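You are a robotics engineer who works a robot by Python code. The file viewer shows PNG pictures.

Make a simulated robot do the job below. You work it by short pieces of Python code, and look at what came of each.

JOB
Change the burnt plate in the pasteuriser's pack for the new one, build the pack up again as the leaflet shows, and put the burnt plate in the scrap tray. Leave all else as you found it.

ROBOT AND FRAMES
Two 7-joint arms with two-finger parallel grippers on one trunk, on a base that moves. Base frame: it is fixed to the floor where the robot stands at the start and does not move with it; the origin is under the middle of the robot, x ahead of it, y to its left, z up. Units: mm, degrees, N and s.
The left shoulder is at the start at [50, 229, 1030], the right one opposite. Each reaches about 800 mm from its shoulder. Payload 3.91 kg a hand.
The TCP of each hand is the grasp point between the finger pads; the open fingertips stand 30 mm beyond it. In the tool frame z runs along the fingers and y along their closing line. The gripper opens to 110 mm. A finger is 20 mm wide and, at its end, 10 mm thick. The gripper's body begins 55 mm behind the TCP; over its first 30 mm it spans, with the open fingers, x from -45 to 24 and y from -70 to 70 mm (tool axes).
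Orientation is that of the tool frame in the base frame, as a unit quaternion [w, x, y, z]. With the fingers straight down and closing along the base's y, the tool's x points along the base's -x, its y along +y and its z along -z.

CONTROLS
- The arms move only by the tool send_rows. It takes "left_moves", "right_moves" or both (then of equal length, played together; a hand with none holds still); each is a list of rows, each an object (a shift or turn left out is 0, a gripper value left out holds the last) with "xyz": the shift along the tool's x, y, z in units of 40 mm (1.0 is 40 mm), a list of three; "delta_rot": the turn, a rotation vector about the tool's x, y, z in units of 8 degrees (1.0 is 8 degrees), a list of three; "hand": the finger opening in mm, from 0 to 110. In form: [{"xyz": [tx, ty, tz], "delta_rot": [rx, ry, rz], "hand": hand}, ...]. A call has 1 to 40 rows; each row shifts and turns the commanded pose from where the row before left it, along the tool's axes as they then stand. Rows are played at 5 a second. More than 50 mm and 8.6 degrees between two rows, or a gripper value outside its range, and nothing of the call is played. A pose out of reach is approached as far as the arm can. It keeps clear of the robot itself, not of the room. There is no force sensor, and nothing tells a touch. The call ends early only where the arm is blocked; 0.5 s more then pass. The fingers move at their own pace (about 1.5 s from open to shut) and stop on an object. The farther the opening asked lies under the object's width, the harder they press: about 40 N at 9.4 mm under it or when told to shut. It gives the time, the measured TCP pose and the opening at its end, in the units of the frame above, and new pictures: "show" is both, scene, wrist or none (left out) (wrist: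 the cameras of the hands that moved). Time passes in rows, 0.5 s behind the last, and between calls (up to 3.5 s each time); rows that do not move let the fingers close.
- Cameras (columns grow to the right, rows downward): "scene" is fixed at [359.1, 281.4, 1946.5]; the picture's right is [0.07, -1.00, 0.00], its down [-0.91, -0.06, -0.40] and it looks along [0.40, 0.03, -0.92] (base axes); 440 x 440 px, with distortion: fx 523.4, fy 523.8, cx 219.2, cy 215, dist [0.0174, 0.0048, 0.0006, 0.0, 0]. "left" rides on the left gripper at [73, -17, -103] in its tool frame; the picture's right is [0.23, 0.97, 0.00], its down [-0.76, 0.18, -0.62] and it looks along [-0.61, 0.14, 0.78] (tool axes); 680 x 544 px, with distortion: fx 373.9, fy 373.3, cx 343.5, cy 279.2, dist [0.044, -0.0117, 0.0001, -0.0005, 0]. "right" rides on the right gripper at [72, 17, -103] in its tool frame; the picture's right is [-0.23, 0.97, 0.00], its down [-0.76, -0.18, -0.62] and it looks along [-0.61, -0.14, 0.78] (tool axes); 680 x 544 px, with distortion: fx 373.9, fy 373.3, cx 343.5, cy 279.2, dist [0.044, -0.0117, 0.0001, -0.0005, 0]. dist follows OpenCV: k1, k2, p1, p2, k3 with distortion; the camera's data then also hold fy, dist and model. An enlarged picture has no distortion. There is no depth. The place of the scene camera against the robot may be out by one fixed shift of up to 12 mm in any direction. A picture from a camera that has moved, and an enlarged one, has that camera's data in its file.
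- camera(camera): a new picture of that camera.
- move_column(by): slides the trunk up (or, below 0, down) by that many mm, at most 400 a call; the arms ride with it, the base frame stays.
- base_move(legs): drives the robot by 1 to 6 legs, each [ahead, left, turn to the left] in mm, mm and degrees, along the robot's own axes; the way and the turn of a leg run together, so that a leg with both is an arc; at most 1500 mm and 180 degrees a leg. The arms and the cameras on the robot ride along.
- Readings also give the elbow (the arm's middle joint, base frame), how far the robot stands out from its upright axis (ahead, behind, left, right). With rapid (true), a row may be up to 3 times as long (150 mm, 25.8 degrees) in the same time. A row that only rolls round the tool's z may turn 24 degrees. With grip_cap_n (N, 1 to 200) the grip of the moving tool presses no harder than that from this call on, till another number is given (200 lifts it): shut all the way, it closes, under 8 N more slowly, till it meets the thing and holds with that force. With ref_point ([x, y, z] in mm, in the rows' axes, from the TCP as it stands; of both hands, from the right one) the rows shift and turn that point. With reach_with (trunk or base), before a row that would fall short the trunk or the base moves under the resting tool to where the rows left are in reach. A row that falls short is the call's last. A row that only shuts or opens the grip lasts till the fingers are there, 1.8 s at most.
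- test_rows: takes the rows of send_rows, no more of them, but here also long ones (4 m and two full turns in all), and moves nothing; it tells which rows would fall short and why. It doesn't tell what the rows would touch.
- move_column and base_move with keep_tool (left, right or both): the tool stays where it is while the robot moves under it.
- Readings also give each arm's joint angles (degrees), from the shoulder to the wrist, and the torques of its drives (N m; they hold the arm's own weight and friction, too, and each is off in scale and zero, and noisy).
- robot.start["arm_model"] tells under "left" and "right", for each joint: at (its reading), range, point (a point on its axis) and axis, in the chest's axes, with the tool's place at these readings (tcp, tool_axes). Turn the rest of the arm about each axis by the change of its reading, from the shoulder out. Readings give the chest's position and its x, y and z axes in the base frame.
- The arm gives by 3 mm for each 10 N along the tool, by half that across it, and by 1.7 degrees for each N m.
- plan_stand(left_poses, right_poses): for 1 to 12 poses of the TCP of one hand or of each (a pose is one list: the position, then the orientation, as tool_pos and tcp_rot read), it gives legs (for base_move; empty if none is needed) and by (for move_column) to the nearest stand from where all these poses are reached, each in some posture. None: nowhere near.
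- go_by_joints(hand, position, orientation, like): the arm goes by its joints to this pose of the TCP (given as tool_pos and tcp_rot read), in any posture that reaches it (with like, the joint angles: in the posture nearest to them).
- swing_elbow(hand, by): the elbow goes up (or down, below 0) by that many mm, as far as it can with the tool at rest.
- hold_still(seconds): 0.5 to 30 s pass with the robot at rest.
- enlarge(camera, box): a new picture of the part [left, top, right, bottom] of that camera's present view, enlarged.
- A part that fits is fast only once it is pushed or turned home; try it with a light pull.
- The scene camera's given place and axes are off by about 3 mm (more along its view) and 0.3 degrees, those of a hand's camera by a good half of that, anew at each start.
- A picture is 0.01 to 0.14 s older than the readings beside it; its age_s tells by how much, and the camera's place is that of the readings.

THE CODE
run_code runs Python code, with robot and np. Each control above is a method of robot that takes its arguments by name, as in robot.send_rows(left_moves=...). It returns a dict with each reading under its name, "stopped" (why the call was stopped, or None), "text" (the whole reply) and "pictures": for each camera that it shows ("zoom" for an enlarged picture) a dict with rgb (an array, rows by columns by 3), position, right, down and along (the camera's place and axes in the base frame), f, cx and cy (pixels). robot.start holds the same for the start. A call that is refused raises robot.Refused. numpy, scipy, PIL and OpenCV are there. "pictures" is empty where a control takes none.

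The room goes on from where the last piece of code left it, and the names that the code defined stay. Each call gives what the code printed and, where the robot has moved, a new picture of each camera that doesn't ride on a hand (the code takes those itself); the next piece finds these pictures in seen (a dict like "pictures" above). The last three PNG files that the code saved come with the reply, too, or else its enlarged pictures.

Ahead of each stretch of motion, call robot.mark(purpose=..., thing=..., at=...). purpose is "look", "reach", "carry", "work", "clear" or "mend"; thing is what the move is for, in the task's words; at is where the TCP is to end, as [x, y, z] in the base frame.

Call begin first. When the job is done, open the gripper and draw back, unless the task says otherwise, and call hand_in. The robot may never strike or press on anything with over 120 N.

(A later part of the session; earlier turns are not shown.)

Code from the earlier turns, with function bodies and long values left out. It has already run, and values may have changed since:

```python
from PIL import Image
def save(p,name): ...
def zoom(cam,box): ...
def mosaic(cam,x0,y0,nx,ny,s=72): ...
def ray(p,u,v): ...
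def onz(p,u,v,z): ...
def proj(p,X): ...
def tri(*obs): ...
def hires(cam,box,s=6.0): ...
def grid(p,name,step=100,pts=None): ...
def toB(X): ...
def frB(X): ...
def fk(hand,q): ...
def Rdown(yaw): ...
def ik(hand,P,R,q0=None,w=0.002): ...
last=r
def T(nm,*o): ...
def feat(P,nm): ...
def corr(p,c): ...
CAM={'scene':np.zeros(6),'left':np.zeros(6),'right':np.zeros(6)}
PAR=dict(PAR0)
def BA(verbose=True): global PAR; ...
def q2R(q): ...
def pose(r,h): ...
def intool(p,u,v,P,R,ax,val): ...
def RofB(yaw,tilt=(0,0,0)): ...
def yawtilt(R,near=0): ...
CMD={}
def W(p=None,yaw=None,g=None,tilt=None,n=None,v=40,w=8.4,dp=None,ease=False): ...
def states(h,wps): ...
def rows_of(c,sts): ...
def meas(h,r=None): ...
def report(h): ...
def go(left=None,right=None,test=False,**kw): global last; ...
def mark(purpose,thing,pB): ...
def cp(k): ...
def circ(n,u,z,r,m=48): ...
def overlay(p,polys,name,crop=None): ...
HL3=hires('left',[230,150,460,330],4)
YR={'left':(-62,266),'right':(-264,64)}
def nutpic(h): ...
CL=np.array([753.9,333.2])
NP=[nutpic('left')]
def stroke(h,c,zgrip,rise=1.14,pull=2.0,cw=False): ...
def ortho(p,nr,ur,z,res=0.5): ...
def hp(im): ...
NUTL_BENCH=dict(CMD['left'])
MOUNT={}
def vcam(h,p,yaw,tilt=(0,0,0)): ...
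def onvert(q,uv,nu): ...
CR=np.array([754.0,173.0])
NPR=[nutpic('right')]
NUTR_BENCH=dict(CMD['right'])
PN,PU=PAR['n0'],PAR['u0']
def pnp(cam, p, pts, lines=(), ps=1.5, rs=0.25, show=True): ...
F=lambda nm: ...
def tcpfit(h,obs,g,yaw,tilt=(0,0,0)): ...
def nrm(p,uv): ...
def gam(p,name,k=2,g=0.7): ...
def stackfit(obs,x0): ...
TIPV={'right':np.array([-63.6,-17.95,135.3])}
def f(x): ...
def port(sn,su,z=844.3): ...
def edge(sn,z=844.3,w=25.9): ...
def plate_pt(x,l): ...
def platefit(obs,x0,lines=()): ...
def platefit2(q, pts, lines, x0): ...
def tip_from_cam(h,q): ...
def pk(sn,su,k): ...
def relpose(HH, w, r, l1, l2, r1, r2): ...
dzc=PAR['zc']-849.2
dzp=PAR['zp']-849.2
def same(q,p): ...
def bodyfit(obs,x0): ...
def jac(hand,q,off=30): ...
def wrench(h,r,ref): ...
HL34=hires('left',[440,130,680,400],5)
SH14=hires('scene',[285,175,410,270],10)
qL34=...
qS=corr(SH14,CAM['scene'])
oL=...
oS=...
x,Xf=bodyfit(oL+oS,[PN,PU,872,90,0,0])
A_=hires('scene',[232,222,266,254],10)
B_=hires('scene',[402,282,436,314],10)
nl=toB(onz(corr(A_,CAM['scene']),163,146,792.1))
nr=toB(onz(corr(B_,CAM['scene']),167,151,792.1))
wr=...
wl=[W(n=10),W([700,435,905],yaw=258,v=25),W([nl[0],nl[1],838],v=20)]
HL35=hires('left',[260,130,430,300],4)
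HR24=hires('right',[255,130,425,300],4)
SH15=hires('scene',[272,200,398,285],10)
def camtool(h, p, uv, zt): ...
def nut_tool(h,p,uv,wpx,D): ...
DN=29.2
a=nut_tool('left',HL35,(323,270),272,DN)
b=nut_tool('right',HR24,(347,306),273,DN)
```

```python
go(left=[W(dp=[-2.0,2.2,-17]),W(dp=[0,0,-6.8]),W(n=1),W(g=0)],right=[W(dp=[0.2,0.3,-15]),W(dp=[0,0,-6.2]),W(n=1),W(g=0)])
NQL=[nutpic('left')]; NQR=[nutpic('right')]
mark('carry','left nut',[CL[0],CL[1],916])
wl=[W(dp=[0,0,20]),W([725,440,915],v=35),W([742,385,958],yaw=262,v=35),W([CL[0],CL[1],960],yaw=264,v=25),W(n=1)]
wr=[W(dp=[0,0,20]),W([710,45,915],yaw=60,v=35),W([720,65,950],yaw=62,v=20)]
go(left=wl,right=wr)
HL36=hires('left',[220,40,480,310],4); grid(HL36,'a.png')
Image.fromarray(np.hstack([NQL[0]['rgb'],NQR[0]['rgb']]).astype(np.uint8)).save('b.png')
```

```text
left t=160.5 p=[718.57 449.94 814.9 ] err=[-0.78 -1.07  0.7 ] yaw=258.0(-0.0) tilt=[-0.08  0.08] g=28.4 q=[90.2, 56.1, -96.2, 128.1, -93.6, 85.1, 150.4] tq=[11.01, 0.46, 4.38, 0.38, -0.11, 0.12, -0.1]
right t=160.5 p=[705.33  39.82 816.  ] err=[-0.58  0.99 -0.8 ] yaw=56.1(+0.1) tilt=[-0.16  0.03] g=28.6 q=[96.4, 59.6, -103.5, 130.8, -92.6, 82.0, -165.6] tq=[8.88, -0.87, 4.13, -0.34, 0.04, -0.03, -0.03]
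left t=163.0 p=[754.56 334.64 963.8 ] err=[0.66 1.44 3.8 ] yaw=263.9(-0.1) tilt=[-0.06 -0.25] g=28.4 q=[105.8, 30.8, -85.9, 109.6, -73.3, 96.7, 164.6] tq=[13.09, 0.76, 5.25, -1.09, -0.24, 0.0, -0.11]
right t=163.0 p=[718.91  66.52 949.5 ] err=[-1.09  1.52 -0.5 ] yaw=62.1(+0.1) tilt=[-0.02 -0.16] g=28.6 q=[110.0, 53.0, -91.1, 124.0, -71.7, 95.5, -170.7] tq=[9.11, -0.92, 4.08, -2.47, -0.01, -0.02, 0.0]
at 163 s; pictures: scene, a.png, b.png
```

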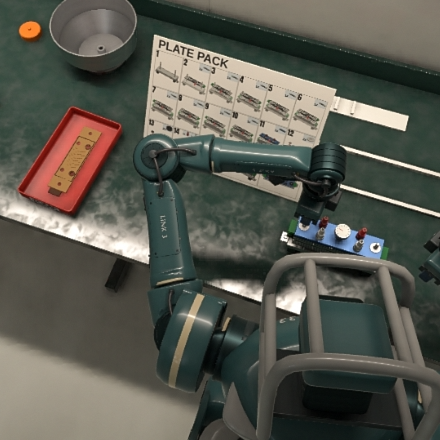

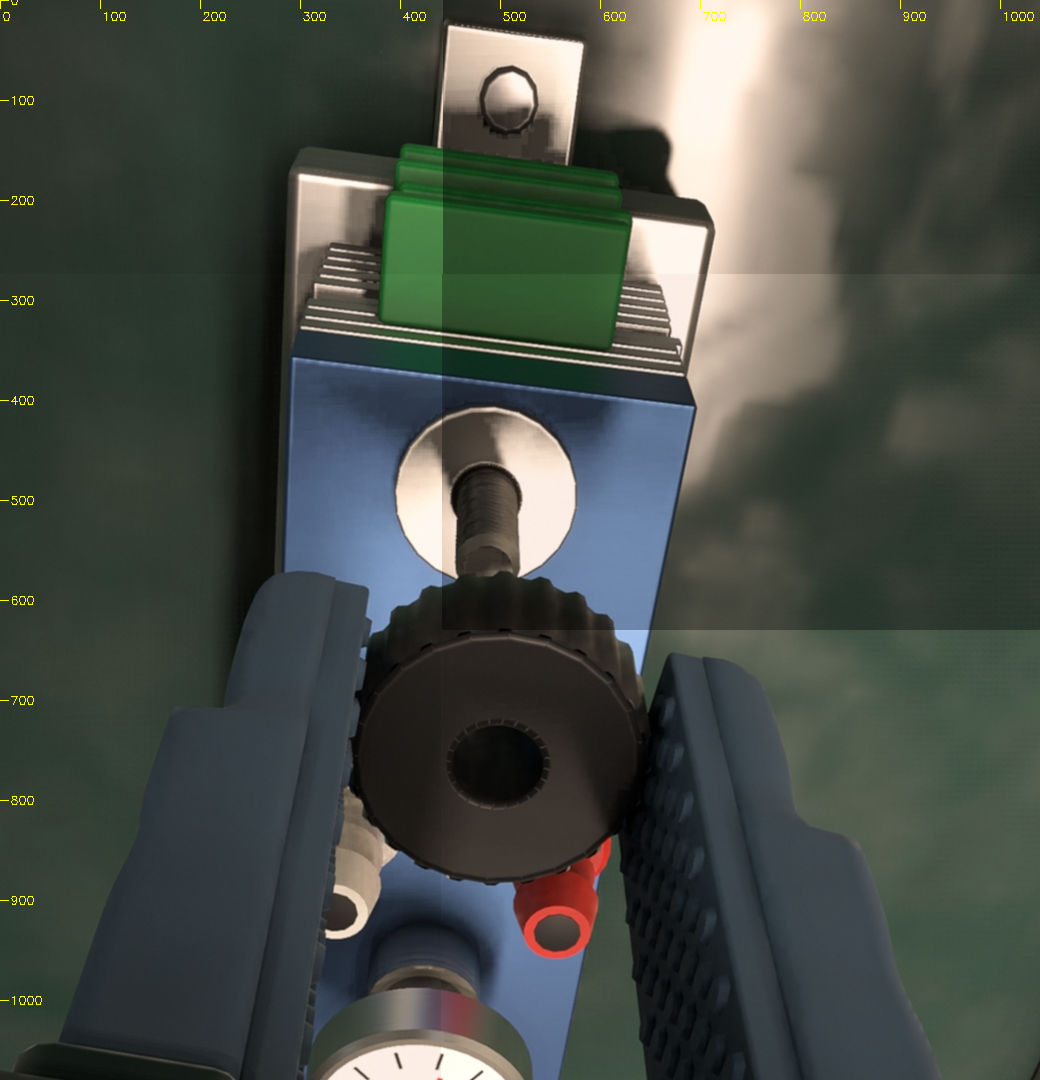

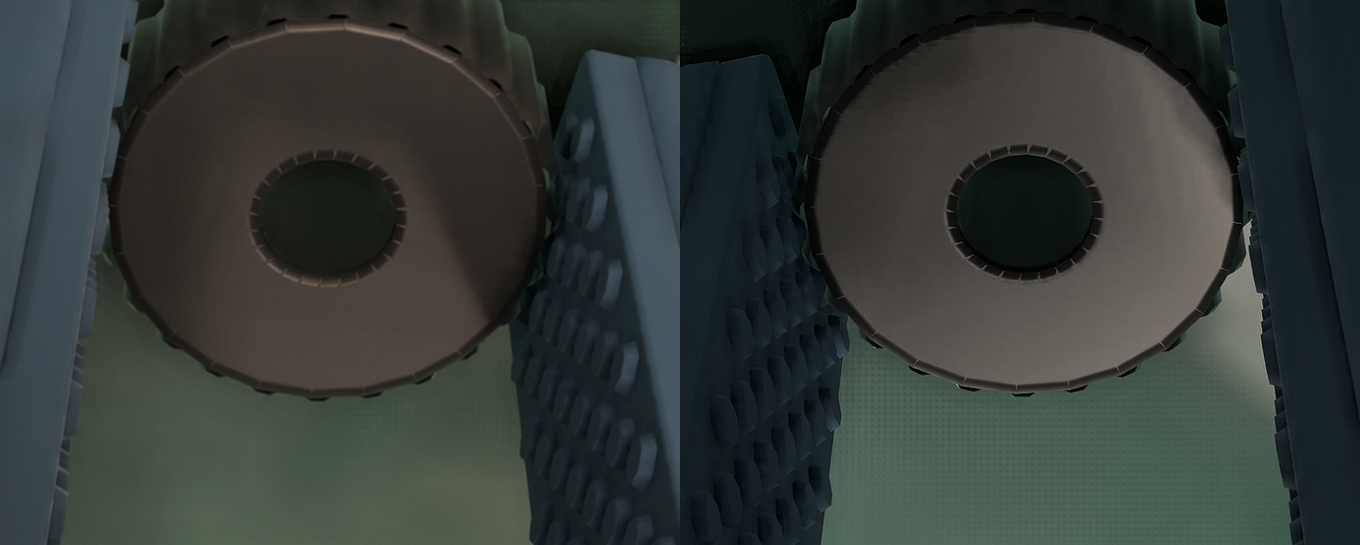

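```python
dcov=np.array([-0.25,-0.1,0])
def nut_world(h,q,uv,zt=19.6):
    X,k=camtool(h,q,uv,zt); n_=nrm(q,uv)
    return toB(np.array(q['position'])+k*(q['along']+n_[0]*q['right']+n_[1]*q['down']))
q=pnp('left',HL36,[(F('cov_NL')+dcov,(293,357)),(F('cov_FL')+dcov,(695,406)),(F('base_NL'),(298,174)),(F('base_FL'),(708,226)),(F('foot_NL'),(447,25)),(F('foot_FL'),(583,42)),(F('nip_FL')+dcov,(557,932)),(F('rod_L'),(488,571)),(np.r_[F('rod_L')[:2],874.2],(487,497))],ps=2.5,rs=0.2)
w=nut_world('left',q,(499,764)); print(w,w-F('rod_L'),tip_from_cam('left',q))
```

```text
pnp left [-0.36  0.56  1.21  0.12 -0.12 -0.  ] res [ 1.8  0.2  0.7  0.2 -0.5 -1.  -1.2  0.9 -0.9 -1.8  1.7  0.7  1.8 -0.8
 -2.3 -0.6 -1.2  2.2]
[755.28 333.84 941.7 ] [ 1.25  0.56 45.19] (array([755.63, 333.95, 931.3 ]), np.float64(263.76347518124237), array([ 0.15, -0.18,  0.  ]))
at 163 s; pictures: none, as the robot has not moved
```

```python
go(left=[W(dp=[-1.2,-0.55,-20],v=12),W(dp=[0,0,-6]),W(n=1)])
HL37=hires('left',[220,40,480,310],4); grid(HL37,'a.png')
```

```text
left t=164.1 p=[754.39 333.35 936.6 ] err=[1.69 0.7  2.6 ] yaw=263.9(-0.1) tilt=[-0.06 -0.25] g=28.4 q=[103.2, 31.1, -87.7, 111.5, -76.3, 94.2, 165.5] tq=[13.23, 0.74, 5.01, -1.1, -0.07, 0.1, -0.17]
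at 164 s; pictures: scene, a.png
```

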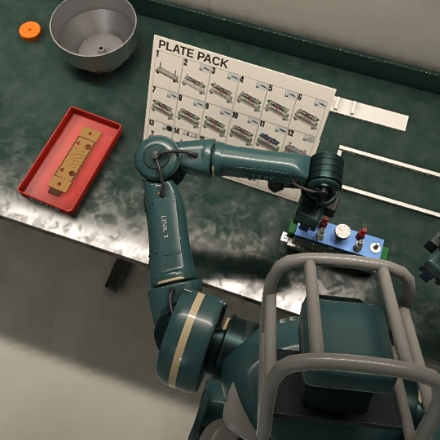

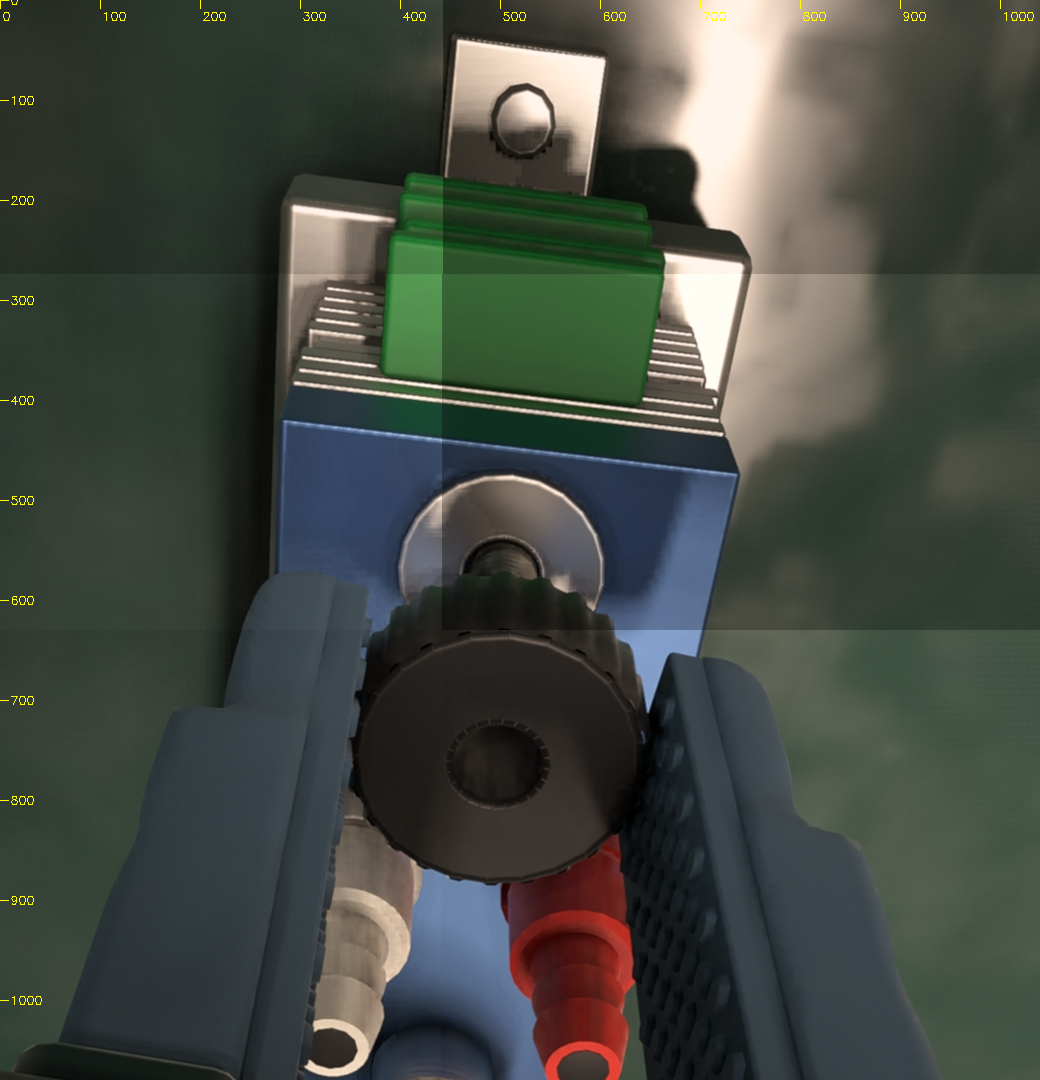

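```python
q=pnp('left',HL37,[(F('cov_NL')+dcov,(284,421)),(F('cov_FL')+dcov,(738,474)),(F('base_NL'),(292,206)),(F('base_FL'),(745,263)),(F('foot_NL'),(456,39)),(F('foot_FL'),(605,57)),(F('nip_FL')+dcov,(582,1070)),(F('nip_NL')+dcov,(334,1047)),(np.r_[F('rod_L')[:2],874.2],(502,574))],ps=2.5,rs=0.2)
w=nut_world('left',q,(499,764)); print(w,w-F('rod_L'),tip_from_cam('left',q))
```

```text
pnp left [ 1.58  0.7   0.24  0.09 -0.16  0.1 ] res [ 1.6 -0.2  0.4  0.2 -0.9 -1.1 -1.5  0.1 -0.8 -1.6  2.2  1.4  1.9 -1.2
 -1.6 -0.1 -1.   2.7]
[753.74 332.43 914.87] [-0.29 -0.85 18.36] (array([754.07, 332.54, 904.48]), np.float64(263.6601793450073), array([ 0.12, -0.05,  0.  ]))
at 164 s; pictures: none, as the robot has not moved
```

```python
z0=CMD['left']['p'][2]
go(left=[W(dp=[0.3,0.8,-1]),W(dp=[0,0,-8],v=4)])
p,_,_=meas('left')
print(p[2]-CMD['left']['p'][2])
NQL.append(nutpic('left'))
if p[2]-CMD['left']['p'][2]<5:
    go(left=[W(dp=[0,0,-11],v=3.7),W(n=1)])
    NQL.append(nutpic('left'))
Image.fromarray(np.hstack([p['rgb'] for p in NQL[-2:]]).astype(np.uint8)).save('a.png')
```

```text
left t=165.2 p=[753.8  333.61 925.1 ] err=[0.8  0.16 0.1 ] yaw=264.2(+0.2) tilt=[ 0.03 -0.32] g=28.4 q=[102.2, 31.3, -88.5, 112.2, -77.8, 93.3, 165.9] tq=[12.82, -0.35, 5.23, -0.08, 0.44, -0.37, -0.08]
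0.09999999999990905
left t=166.0 p=[752.83 333.76 918.8 ] err=[-0.17  0.31  4.8 ] yaw=264.2(+0.2) tilt=[ 0.11 -0.4 ] g=28.4 q=[101.5, 31.4, -89.1, 112.6, -78.9, 92.7, 166.0] tq=[9.92, -1.56, 3.37, 0.88, 0.95, -0.66, -0.07]
at 166 s; pictures: scene, a.png
```

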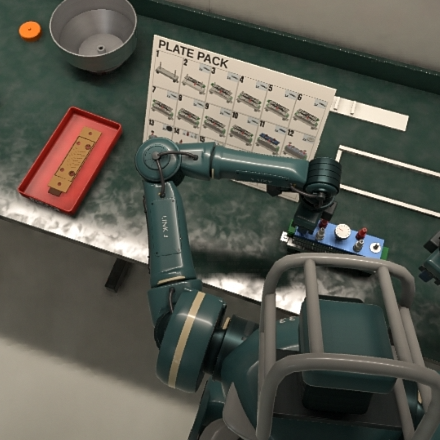

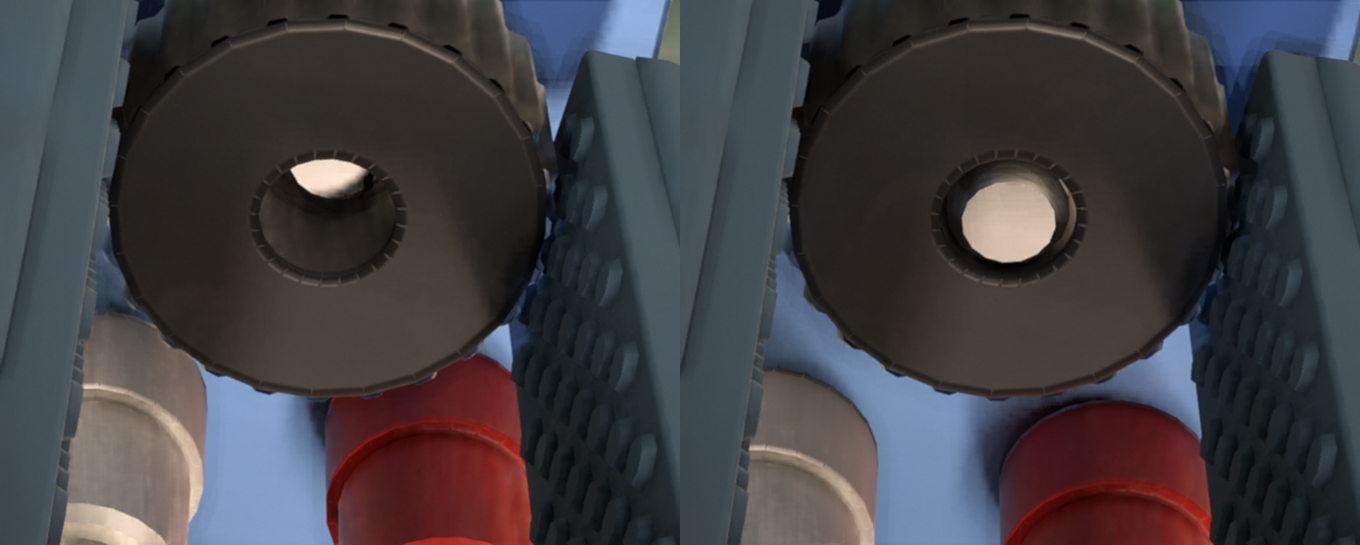

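```python
refL=np.array([13.3,0.3,5.2,-0.9,-0.08,0.08,-0.12])
Wr=wrench('left',last,refL); print(Wr,CMD['left'])
CL2=CMD['left']['p'][:2]+np.clip(Wr[:2]*0.15,-0.8,0.8); print(CL2)
mark('work','left nut',[CL2[0],CL2[1],914])
go(left=[W([CL2[0],CL2[1],914.6],yaw=256),W(yaw=236,w=10),W(yaw=-54,w=24),W(dp=[0,0,-0.3],yaw=-62)])
NQL.append(nutpic('left'))
Image.fromarray(np.hstack([p['rgb'] for p in NQL[-2:]]).astype(np.uint8)).save('a.png')
```

```text
[ 4.26  3.89  8.11  0.06 -0.   -0.05] {'p': array([753.  , 333.45, 914.  ]), 'yaw': 264.0, 'tilt': array([0., 0., 0.]), 'g': 0}
[753.64 334.03]
left t=169.9 p=[754.5  334.11 916.9 ] err=[0.86 0.08 2.6 ] yaw=-61.8(+0.2) tilt=[0.15 0.06] g=28.4 q=[92.1, 30.4, -78.4, 112.1, -83.5, 101.2, -159.0] tq=[12.4, -1.12, 4.66, 0.13, 0.01, -0.45, -0.19]
at 170 s; pictures: scene, a.png
```

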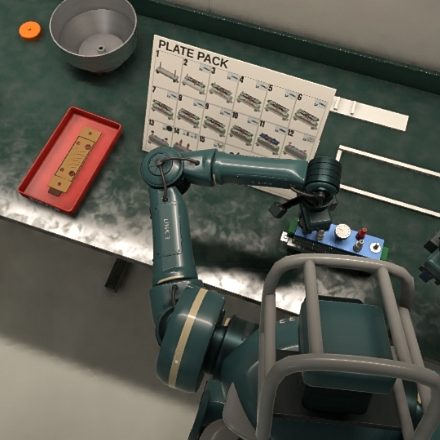

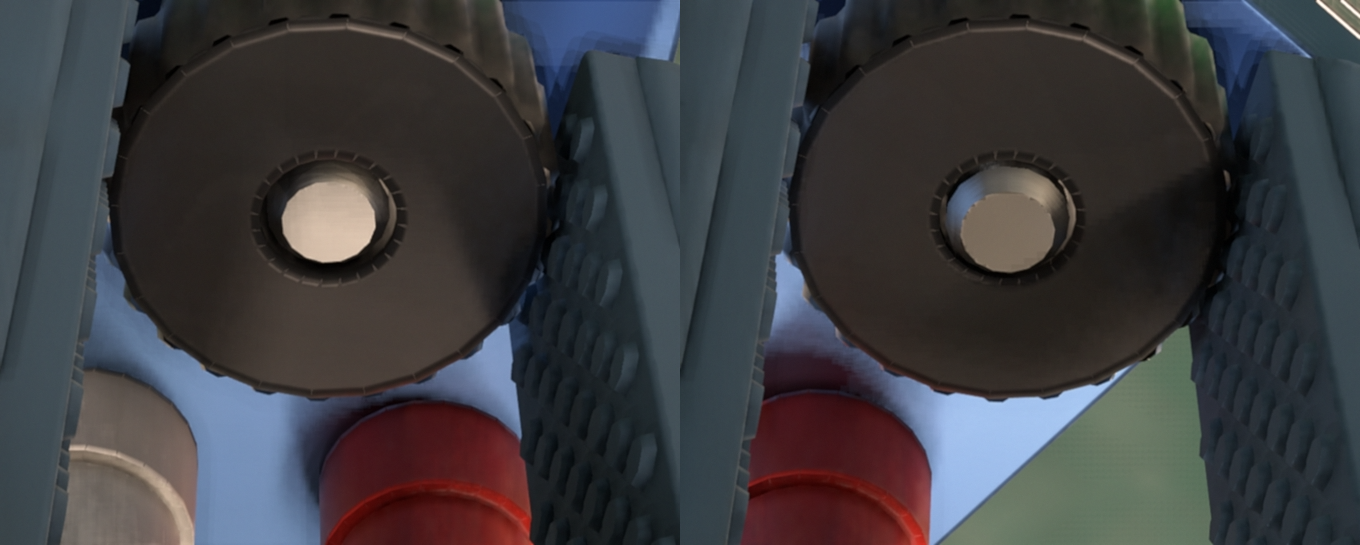

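```python
CL=np.array([753.6,333.6]); YR['left']=(-62,264)
for z in (914.3,913.2):
    NQL.append(stroke('left',CL,z,rise=-1.13,pull=0,cw=True))
Image.fromarray(np.hstack([p['rgb'] for p in NQL[-2:]]).astype(np.uint8)).save('a.png')
```

```text
left t=177.6 p=[754.92 333.29 913.4 ] err=[ 1.32 -0.31  0.23] yaw=-62.5(-0.5) tilt=[ 0.06 -0.15] g=28.8 q=[93.7, 30.9, -81.4, 112.5, -83.1, 98.5, -159.7] tq=[13.03, -0.76, 5.45, 0.09, 0.36, 0.1, -0.2]
left t=185.4 p=[754.36 333.45 913.3 ] err=[ 0.76 -0.15  1.23] yaw=-62.0(-0.0) tilt=[ 0.12 -0.3 ] g=28.8 q=[95.2, 31.1, -84.1, 112.8, -82.9, 96.1, -159.5] tq=[13.85, 0.44, 5.2, -0.02, 0.55, 0.13, -0.04]
at 185 s; pictures: scene, a.png
```

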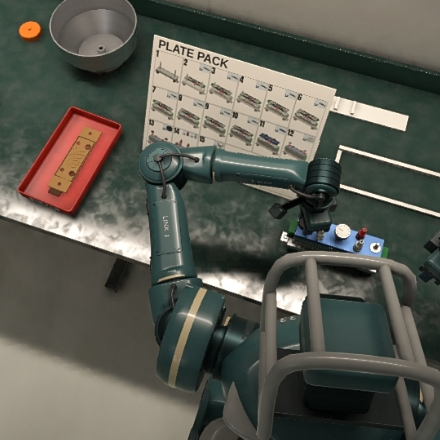

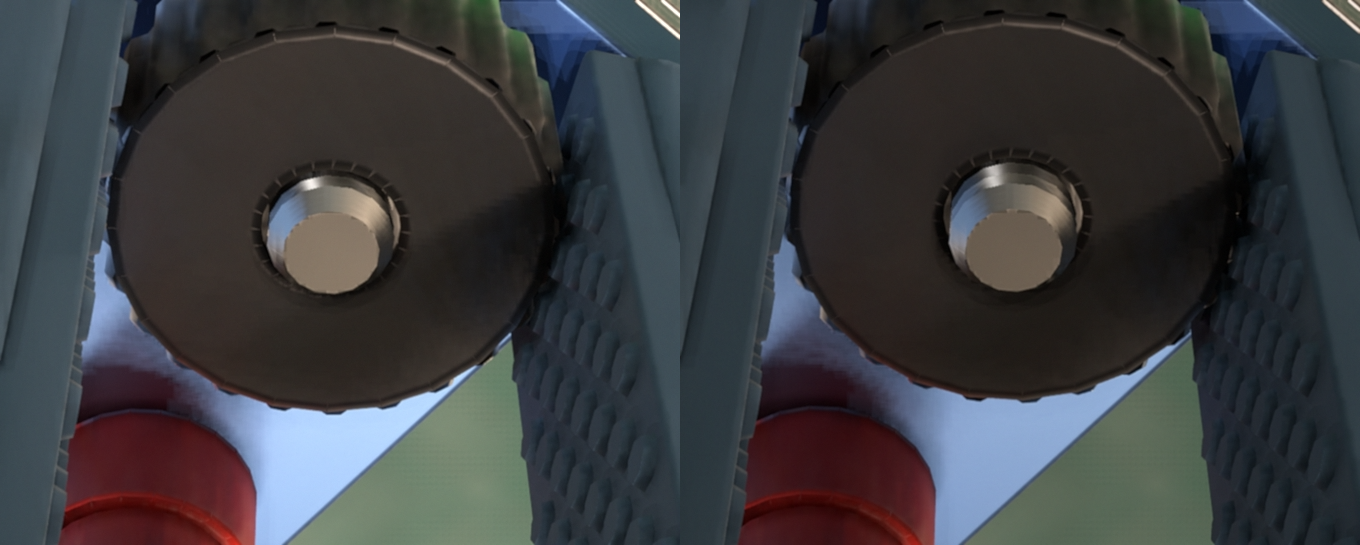

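```python
def regrip_cw(h,c,z):
    b,a=YR[h]
    return [W(g=38),W([c[0],c[1],z+18],yaw=CMD[h]['yaw']+8),W(yaw=a-8,w=24),W([c[0],c[1],z+2],yaw=a),W([c[0],c[1],z]),W(g=0)]
go(left=regrip_cw('left',CL,912.0)+[W(dp=[0,0,-.5],yaw=256),W(yaw=-8,w=24),W(dp=[0,0,-.5],yaw=-16)])
NQL.append(nutpic('left'))
if last['left_joint torques'][6]>-0.35:
    go(left=[W(yaw=-62,w=12)])
    NQL.append(nutpic('left'))
Image.fromarray(np.hstack([p['rgb'] for p in NQL[-2:]]).astype(np.uint8)).save('a.png')
```

```text
left t=192.9 p=[754.5  334.11 912.  ] err=[0.9  0.51 1.  ] yaw=-16.1(-0.1) tilt=[-0.   -0.23] g=28.7 q=[98.4, 31.3, -87.7, 112.6, -81.1, 93.4, -114.0] tq=[13.24, -0.99, 5.31, 0.18, 0.59, -0.11, -0.22]
left t=194.0 p=[754.46 333.48 911.8 ] err=[ 0.86 -0.12  0.8 ] yaw=-62.0(+0.0) tilt=[-0.18 -0.42] g=28.7 q=[96.2, 31.4, -85.6, 113.0, -82.5, 94.7, -159.5] tq=[12.27, 0.18, 4.27, 0.5, 0.36, 0.51, -0.28]
at 194 s; pictures: scene, a.png
```

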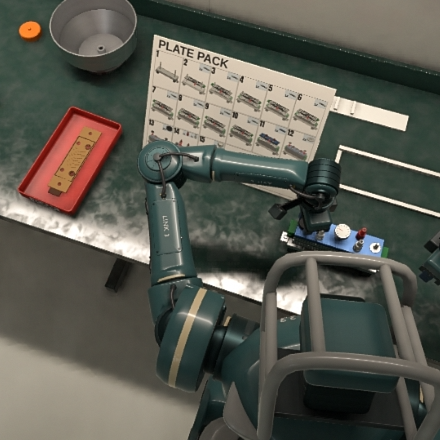

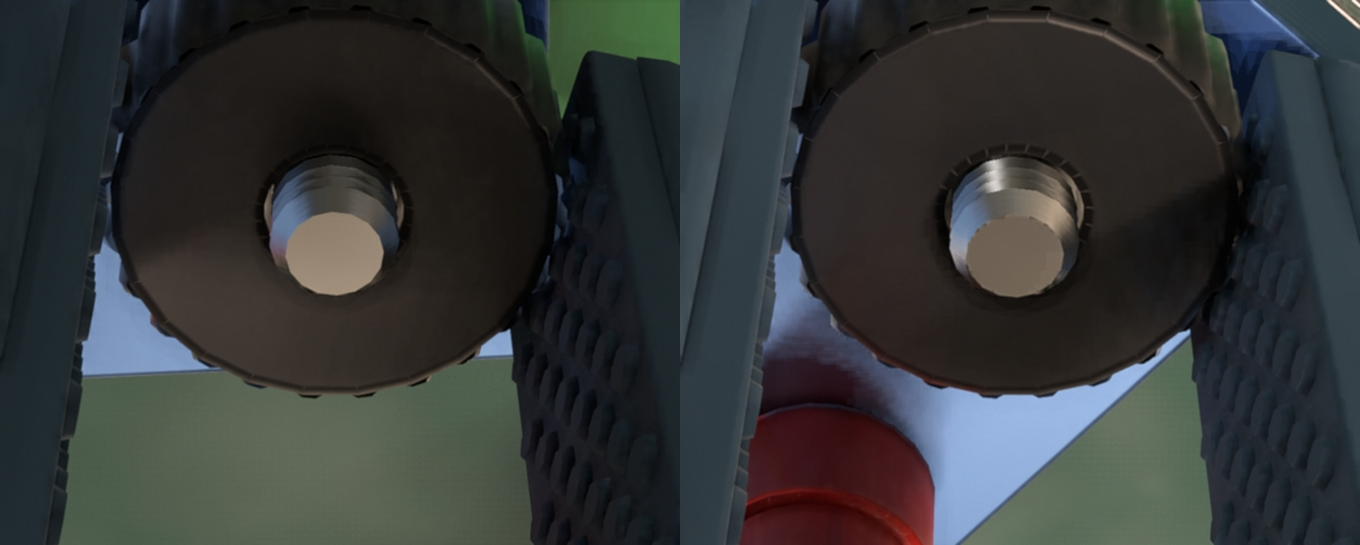

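```python
z=911.0
go(left=[W(g=38),W([CL[0],CL[1],z+18],yaw=-54),W(yaw=110,w=24),W([CL[0],CL[1],z+2],yaw=118),W([CL[0],CL[1],z]),W(g=0),W(yaw=98,w=10)])
TT=[nutpic('left')]
while last['left_joint torques'][6]>-0.55 and CMD['left']['yaw']>-45:
    go(left=[W(yaw=CMD['left']['yaw']-16,w=8)])
    TT.append(nutpic('left'))
Image.fromarray(np.hstack([TT[0]['rgb'],TT[-1]['rgb']]).astype(np.uint8)).save('a.png')
```

```text
left t=197.9 p=[754.58 334.55 913.3 ] err=[0.98 0.95 2.3 ] yaw=98.0(-0.0) tilt=[ 0.29 -0.19] g=28.7 q=[106.1, 31.2, -96.3, 112.8, -76.6, 86.9, -1.2] tq=[11.83, -0.32, 4.86, 0.15, 0.45, 0.0, -0.22]
left t=198.6 p=[754.8 334.5 913.3] err=[1.2 0.9 2.3] yaw=82.2(+0.2) tilt=[ 0.33 -0.14] g=28.7 q=[106.1, 31.1, -96.0, 112.7, -76.6, 87.2, -17.0] tq=[12.11, -1.3, 5.38, -0.39, 0.29, -0.45, -0.3]
left t=199.3 p=[754.93 334.43 913.2 ] err=[1.33 0.83 2.2 ] yaw=66.0(+0.0) tilt=[ 0.24 -0.1 ] g=28.7 q=[104.9, 31.3, -94.6, 112.7, -77.4, 88.3, -32.9] tq=[13.03, -1.48, 5.94, -0.51, 0.21, -0.35, -0.31]
left t=200.1 p=[755.05 334.36 913.2 ] err=[1.45 0.76 2.2 ] yaw=50.2(+0.2) tilt=[ 0.19 -0.29] g=28.7 q=[104.6, 31.3, -94.3, 112.7, -77.6, 88.4, -48.6] tq=[12.11, -2.19, 4.94, 0.18, 0.87, -0.41, -0.29]
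left t=200.8 p=[755.17 334.29 913.1 ] err=[1.57 0.69 2.1 ] yaw=33.8(-0.2) tilt=[-0.11 -0.3 ] g=28.7 q=[103.3, 31.4, -92.9, 112.8, -78.3, 89.4, -64.7] tq=[11.73, -1.6, 5.12, 0.06, 0.77, -0.57, -0.27]
left t=201.5 p=[753.76 334.53 914.1 ] err=[0.16 0.93 3.1 ] yaw=18.2(+0.2) tilt=[-0.05 -0.61] g=28.7 q=[102.1, 31.6, -91.6, 113.0, -79.1, 90.3, -80.2] tq=[11.5, -1.38, 5.06, 0.6, 0.84, -0.1, -0.35]
left t=202.2 p=[753.81 334.34 914.  ] err=[0.21 0.74 3.  ] yaw=2.0(-0.0) tilt=[-0.08 -0.24] g=28.7 q=[100.9, 31.5, -90.3, 112.8, -79.7, 91.3, -96.3] tq=[11.8, -1.47, 5.14, 0.59, 0.95, -0.15, -0.34]
left t=202.9 p=[753.86 334.14 914.  ] err=[0.26 0.54 3.  ] yaw=-14.0(+0.0) tilt=[-0.11 -0.23] g=28.7 q=[100.2, 31.5, -90.0, 112.9, -80.3, 91.4, -112.1] tq=[12.48, -1.93, 5.41, 1.16, 1.42, -0.09, -0.31]
left t=203.6 p=[752.06 333.55 912.7 ] err=[-1.54 -0.05  1.7 ] yaw=-29.1(+0.9) tilt=[0.26 0.2 ] g=28.2 q=[99.2, 31.4, -89.0, 112.9, -80.5, 92.5, -127.0] tq=[12.98, -0.73, 5.82, 0.59, 0.29, -0.56, -0.7]
at 204 s; pictures: scene, a.png
```

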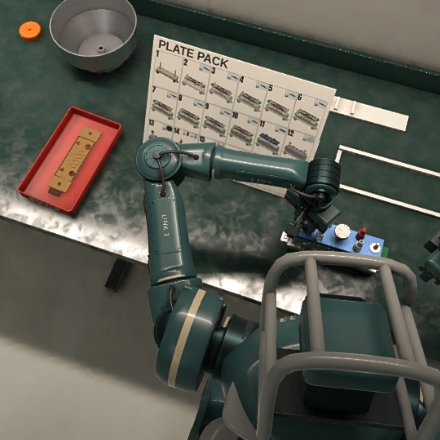

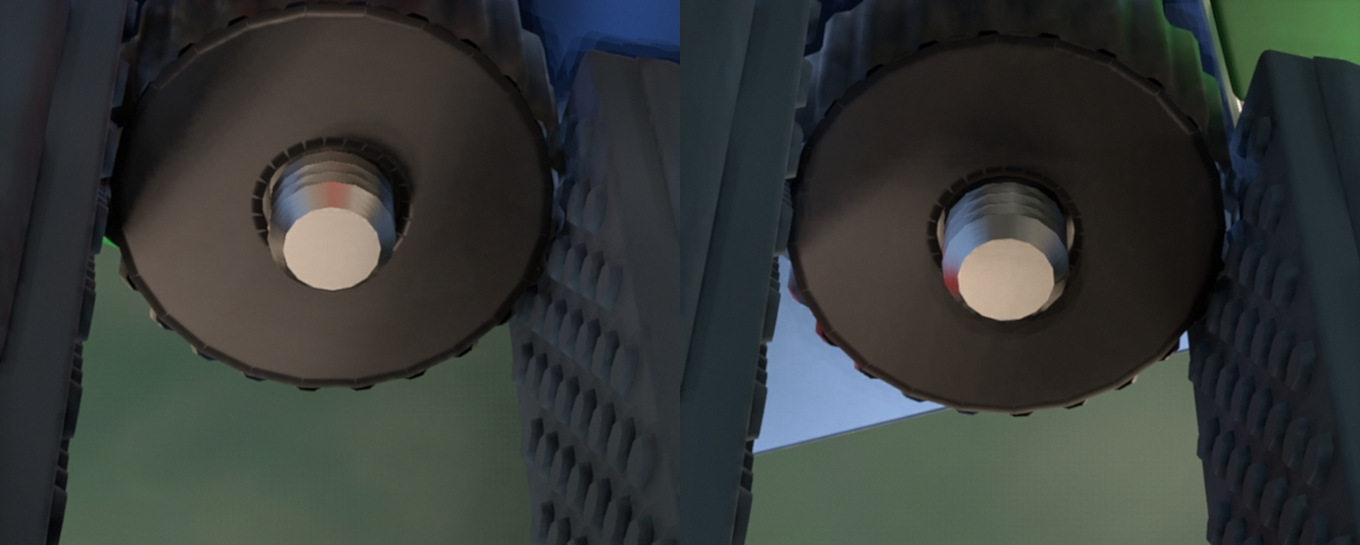

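```python
mark('clear','left nut',[690,470,1000])
go(left=[W(g=38),W(dp=[0,0,22]),W(dp=[0,5,33],g=60)])
mark('carry','right nut',[CR[0],CR[1],918])
wl=[W([690,470,1000],yaw=0,g=110,v=35)]
wr=[W(n=2),W([748,150,965],v=25),W([CR[0],CR[1]-0.5,963],v=15),W(n=1)]
go(left=wl,right=wr)
HR25=hires('right',[210,40,470,310],4); grid(HR25,'a.png')
```

```text
left t=205.1 p=[754.61 339.01 969.1 ] err=[1.01 0.41 3.1 ] yaw=-30.2(-0.2) tilt=[0.14 0.21] g=60.0 q=[104.0, 31.2, -84.2, 109.7, -74.0, 98.2, -129.6] tq=[13.8, 0.01, 5.53, -0.94, -0.04, 0.14, -0.02]
left t=207.1 p=[ 690.15  470.61 1001.7 ] err=[0.15 0.61 1.7 ] yaw=-0.1(-0.1) tilt=[-0.11 -0.02] g=109.9 q=[111.2, 58.8, -80.0, 126.1, -63.7, 105.3, -107.7] tq=[9.57, -1.59, 3.85, -1.94, -0.11, 0.02, -0.17]
right t=207.1 p=[754.49 176.6  964.  ] err=[0.49 4.1  1.  ] yaw=62.1(+0.1) tilt=[-0.02 -0.16] g=28.6 q=[110.1, 30.2, -90.7, 108.9, -70.5, 93.3, -163.3] tq=[10.73, -0.47, 4.81, -2.89, -0.07, -0.08, -0.06]
at 207 s; pictures: scene, a.png
```

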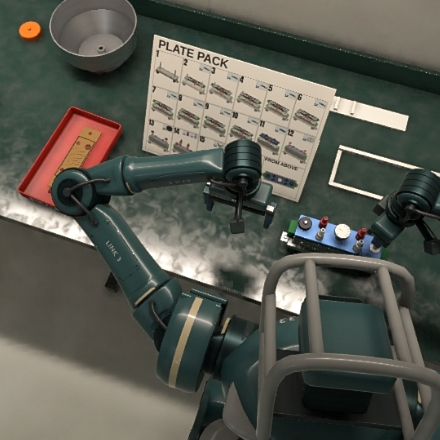

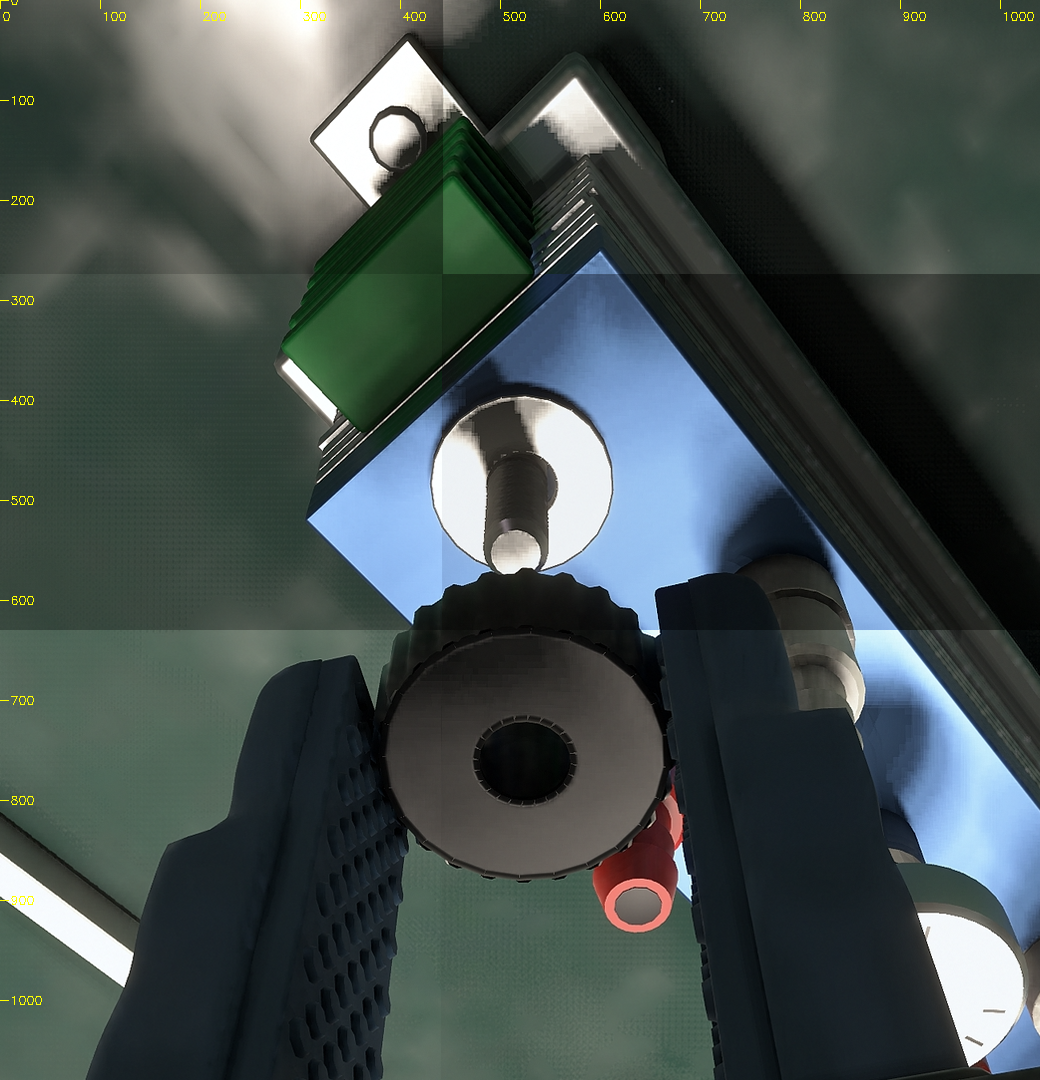

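```python
q=pnp('right',HR25,[(F('cov_NR')+dcov,(600,252)),(F('cov_FR')+dcov,(308,519)),(F('base_NR'),(575,78)),(F('foot_NR'),(411,39)),(F('foot_FR'),(314,140)),(F('nip_FR')+dcov,(638,905)),(F('rod_R'),(516,553))],ps=2.5,rs=0.2)
w=nut_world('right',q,(525,760),19.8); d=w-F('rod_R'); print(w,d,tip_from_cam('right',q))
if np.linalg.norm(d[:2])<4:
    go(right=[W(dp=[-d[0],-d[1],-(d[2]-19.5)+6],v=12),W(dp=[0,0,-6]),W(n=1)])
    HR26=hires('right',[210,40,470,310],4); grid(HR26,'a.png')
```

```text
pnp right [-0.6  -2.16 -0.09  0.05  0.07  0.03] res [-0.8 -0.3 -0.9  0.5  1.4 -2.3 -0.5  0.2  0.2  1.5 -1.9 -1.1  3.1  1.4]
[754.31 174.92 941.71] [ 0.22  1.69 45.2 ] (array([754.37, 175.21, 931.51]), np.float64(62.06446362640698), array([-0.14,  0.08,  0.  ]))
right t=208.0 p=[753.02 174.02 935.7 ] err=[-0.77  3.21 -1.6 ] yaw=62.1(+0.1) tilt=[-0.02 -0.16] g=28.6 q=[107.3, 30.9, -92.3, 111.2, -73.8, 90.9, -162.4] tq=[11.86, -0.24, 4.77, -1.89, 0.17, 0.06, 0.02]
at 208 s; pictures: scene, a.png
```

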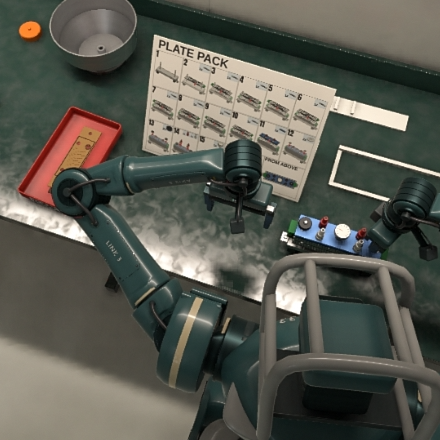

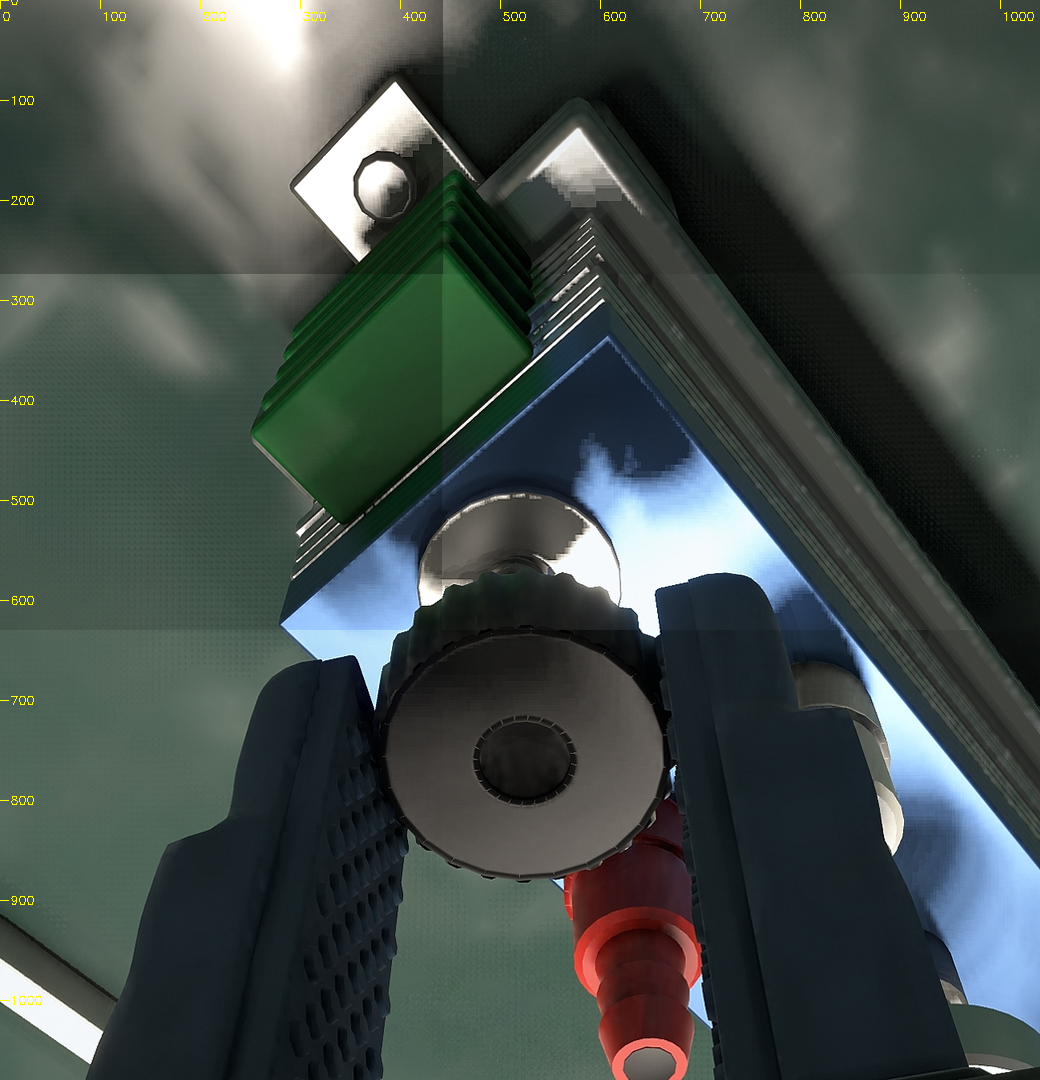

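```python
q=pnp('right',HR26,[(F('cov_NR')+dcov,(607,337)),(F('cov_FR')+dcov,(281,625)),(F('base_NR'),(578,127)),(F('foot_NR'),(395,81)),(F('foot_FR'),(293,188)),(F('nip_FR')+dcov,(650,1070))],ps=2.5,rs=0.2)
w=nut_world('right',q,(525,760),19.8); d=w-F('rod_R'); print(w,d,tip_from_cam('right',q))
if np.linalg.norm(d[:2])<1.6:
    go(right=[W(dp=[-d[0],-d[1],-1]),W(dp=[0,0,-8],v=4)])
    p,_,_=meas('right'); NQR.append(nutpic('right'))
    if p[2]-CMD['right']['p'][2]<2.5:
        go(right=[W(dp=[0,0,-(d[2]-9)-1.8],v=3.7),W(n=1)])
        NQR.append(nutpic('right'))
    Image.fromarray(np.hstack([p['rgb'] for p in NQR[-2:]]).astype(np.uint8)).save('a.png')
```

```text
pnp right [-0.39 -1.6   0.62  0.01  0.1   0.13] res [ 0.3  0.1 -1.3  1.7  1.2 -0.9  1.5 -1.  -1.   1.9 -0.5 -1.4]
[753.21 173.52 913.26] [-0.88  0.29 16.75] (array([753.24, 173.83, 903.06]), np.float64(62.115717979766245), array([-0.04,  0.26,  0.  ]))
right t=208.9 p=[753.84 174.04 928.4 ] err=[-0.82  3.52  0.1 ] yaw=62.1(+0.1) tilt=[ 0.07 -0.09] g=28.6 q=[106.5, 31.3, -92.8, 111.5, -74.8, 90.1, -162.5] tq=[10.89, 0.11, 4.16, -2.12, -0.13, 0.24, -0.02]
right t=210.0 p=[753.59 173.04 919.2 ] err=[-1.07  2.52  0.45] yaw=62.2(+0.2) tilt=[0.09 0.07] g=28.6 q=[105.4, 31.3, -93.4, 112.0, -76.0, 89.3, -162.3] tq=[11.58, 0.74, 4.25, -2.35, -0.37, 0.41, -0.09]
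at 210 s; pictures: scene, a.png
```

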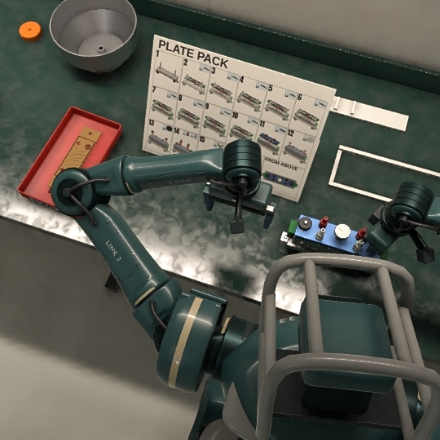

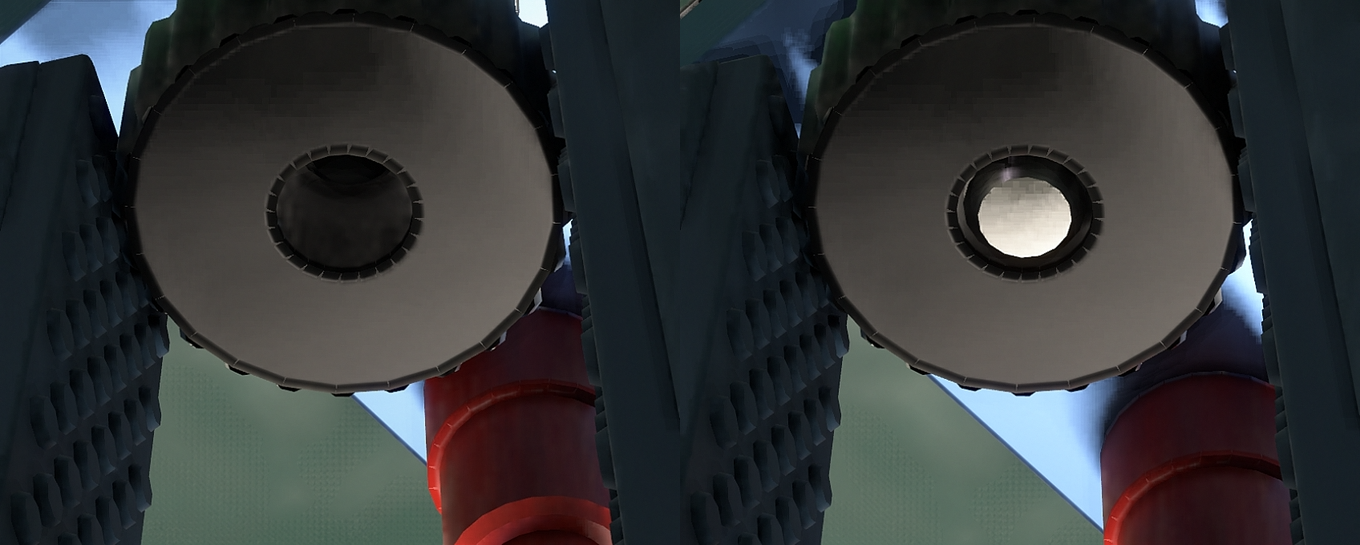

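```python
refR=np.array([11.3,-0.3,4.6,-2.3,0.0,-0.06,-0.03])
Wr=wrench('right',last,refR); print(Wr,CMD['right'])
CR2=CMD['right']['p'][:2]+np.clip(Wr[:2]*0.15,-0.8,0.8); print(CR2)
z=CMD['right']['p'][2]
mark('work','right nut',[CR2[0],CR2[1],915])
go(right=[W([CR2[0],CR2[1],z-1.7],yaw=54),W(yaw=34,w=10),W(yaw=-254,w=24),W(dp=[0,0,-0.3],yaw=-262)])
NQR.append(nutpic('right'))
Image.fromarray(np.hstack([p['rgb'] for p in NQR[-2:]]).astype(np.uint8)).save('a.png')
```

```text
[-0.92  2.79 -0.11 -0.06  0.09 -0.06] {'p': array([754.66, 170.52, 918.75]), 'yaw': 62.0, 'tilt': array([0., 0., 0.]), 'g': 0}
[754.53 170.93]
right t=213.5 p=[754.86 174.11 917.  ] err=[0.33 3.17 0.25] yaw=-261.9(+0.1) tilt=[0.22 0.13] g=28.6 q=[136.7, 19.6, -129.9, 111.9, -51.3, 60.5, 147.3] tq=[10.4, -0.01, 1.9, -4.19, -0.43, 0.14, 0.04]
at 213 s; pictures: scene, a.png
```

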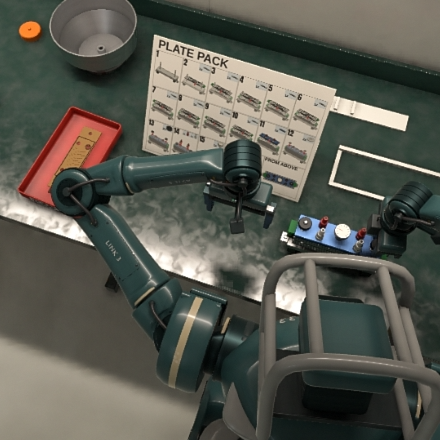

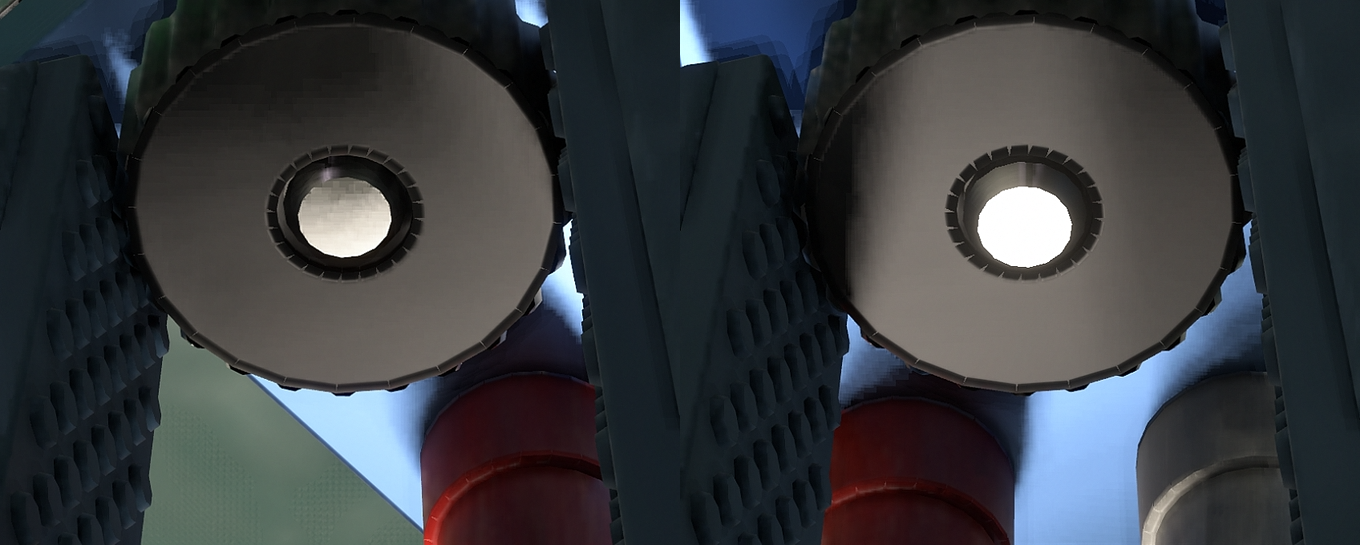

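```python
CR=np.array([754.3,171.4])
for z in (915.8,914.7,913.5):
    NQR.append(stroke('right',CR,z,rise=-1.125,pull=0,cw=True))
Image.fromarray(np.hstack([p['rgb'] for p in NQR[-2:]]).astype(np.uint8)).save('a.png')
```

```text
right t=221.5 p=[754.45 172.55 914.5 ] err=[ 0.15  1.15 -0.18] yaw=-261.8(+0.2) tilt=[-0.22 -0.13] g=28.5 q=[131.8, 22.6, -124.4, 112.1, -57.4, 65.0, 151.6] tq=[10.81, -1.28, 4.34, -4.26, 0.64, -0.52, 0.08]
right t=229.3 p=[754.73 173.45 913.2 ] err=[ 0.43  2.05 -0.38] yaw=-262.1(-0.1) tilt=[-0.1   0.06] g=28.1 q=[126.6, 25.4, -118.6, 111.9, -61.9, 69.7, 154.7] tq=[12.06, -0.02, 3.68, -4.72, -0.35, 0.2, 0.04]
right t=237.1 p=[755.09 173.24 910.9 ] err=[ 0.79  1.84 -1.48] yaw=-261.8(+0.2) tilt=[-0.13  0.22] g=28.0 q=[121.1, 27.8, -112.5, 112.0, -66.3, 74.6, 156.9] tq=[11.35, -0.58, 4.2, -3.34, 0.07, -0.03, 0.17]
at 237 s; pictures: scene, a.png
```

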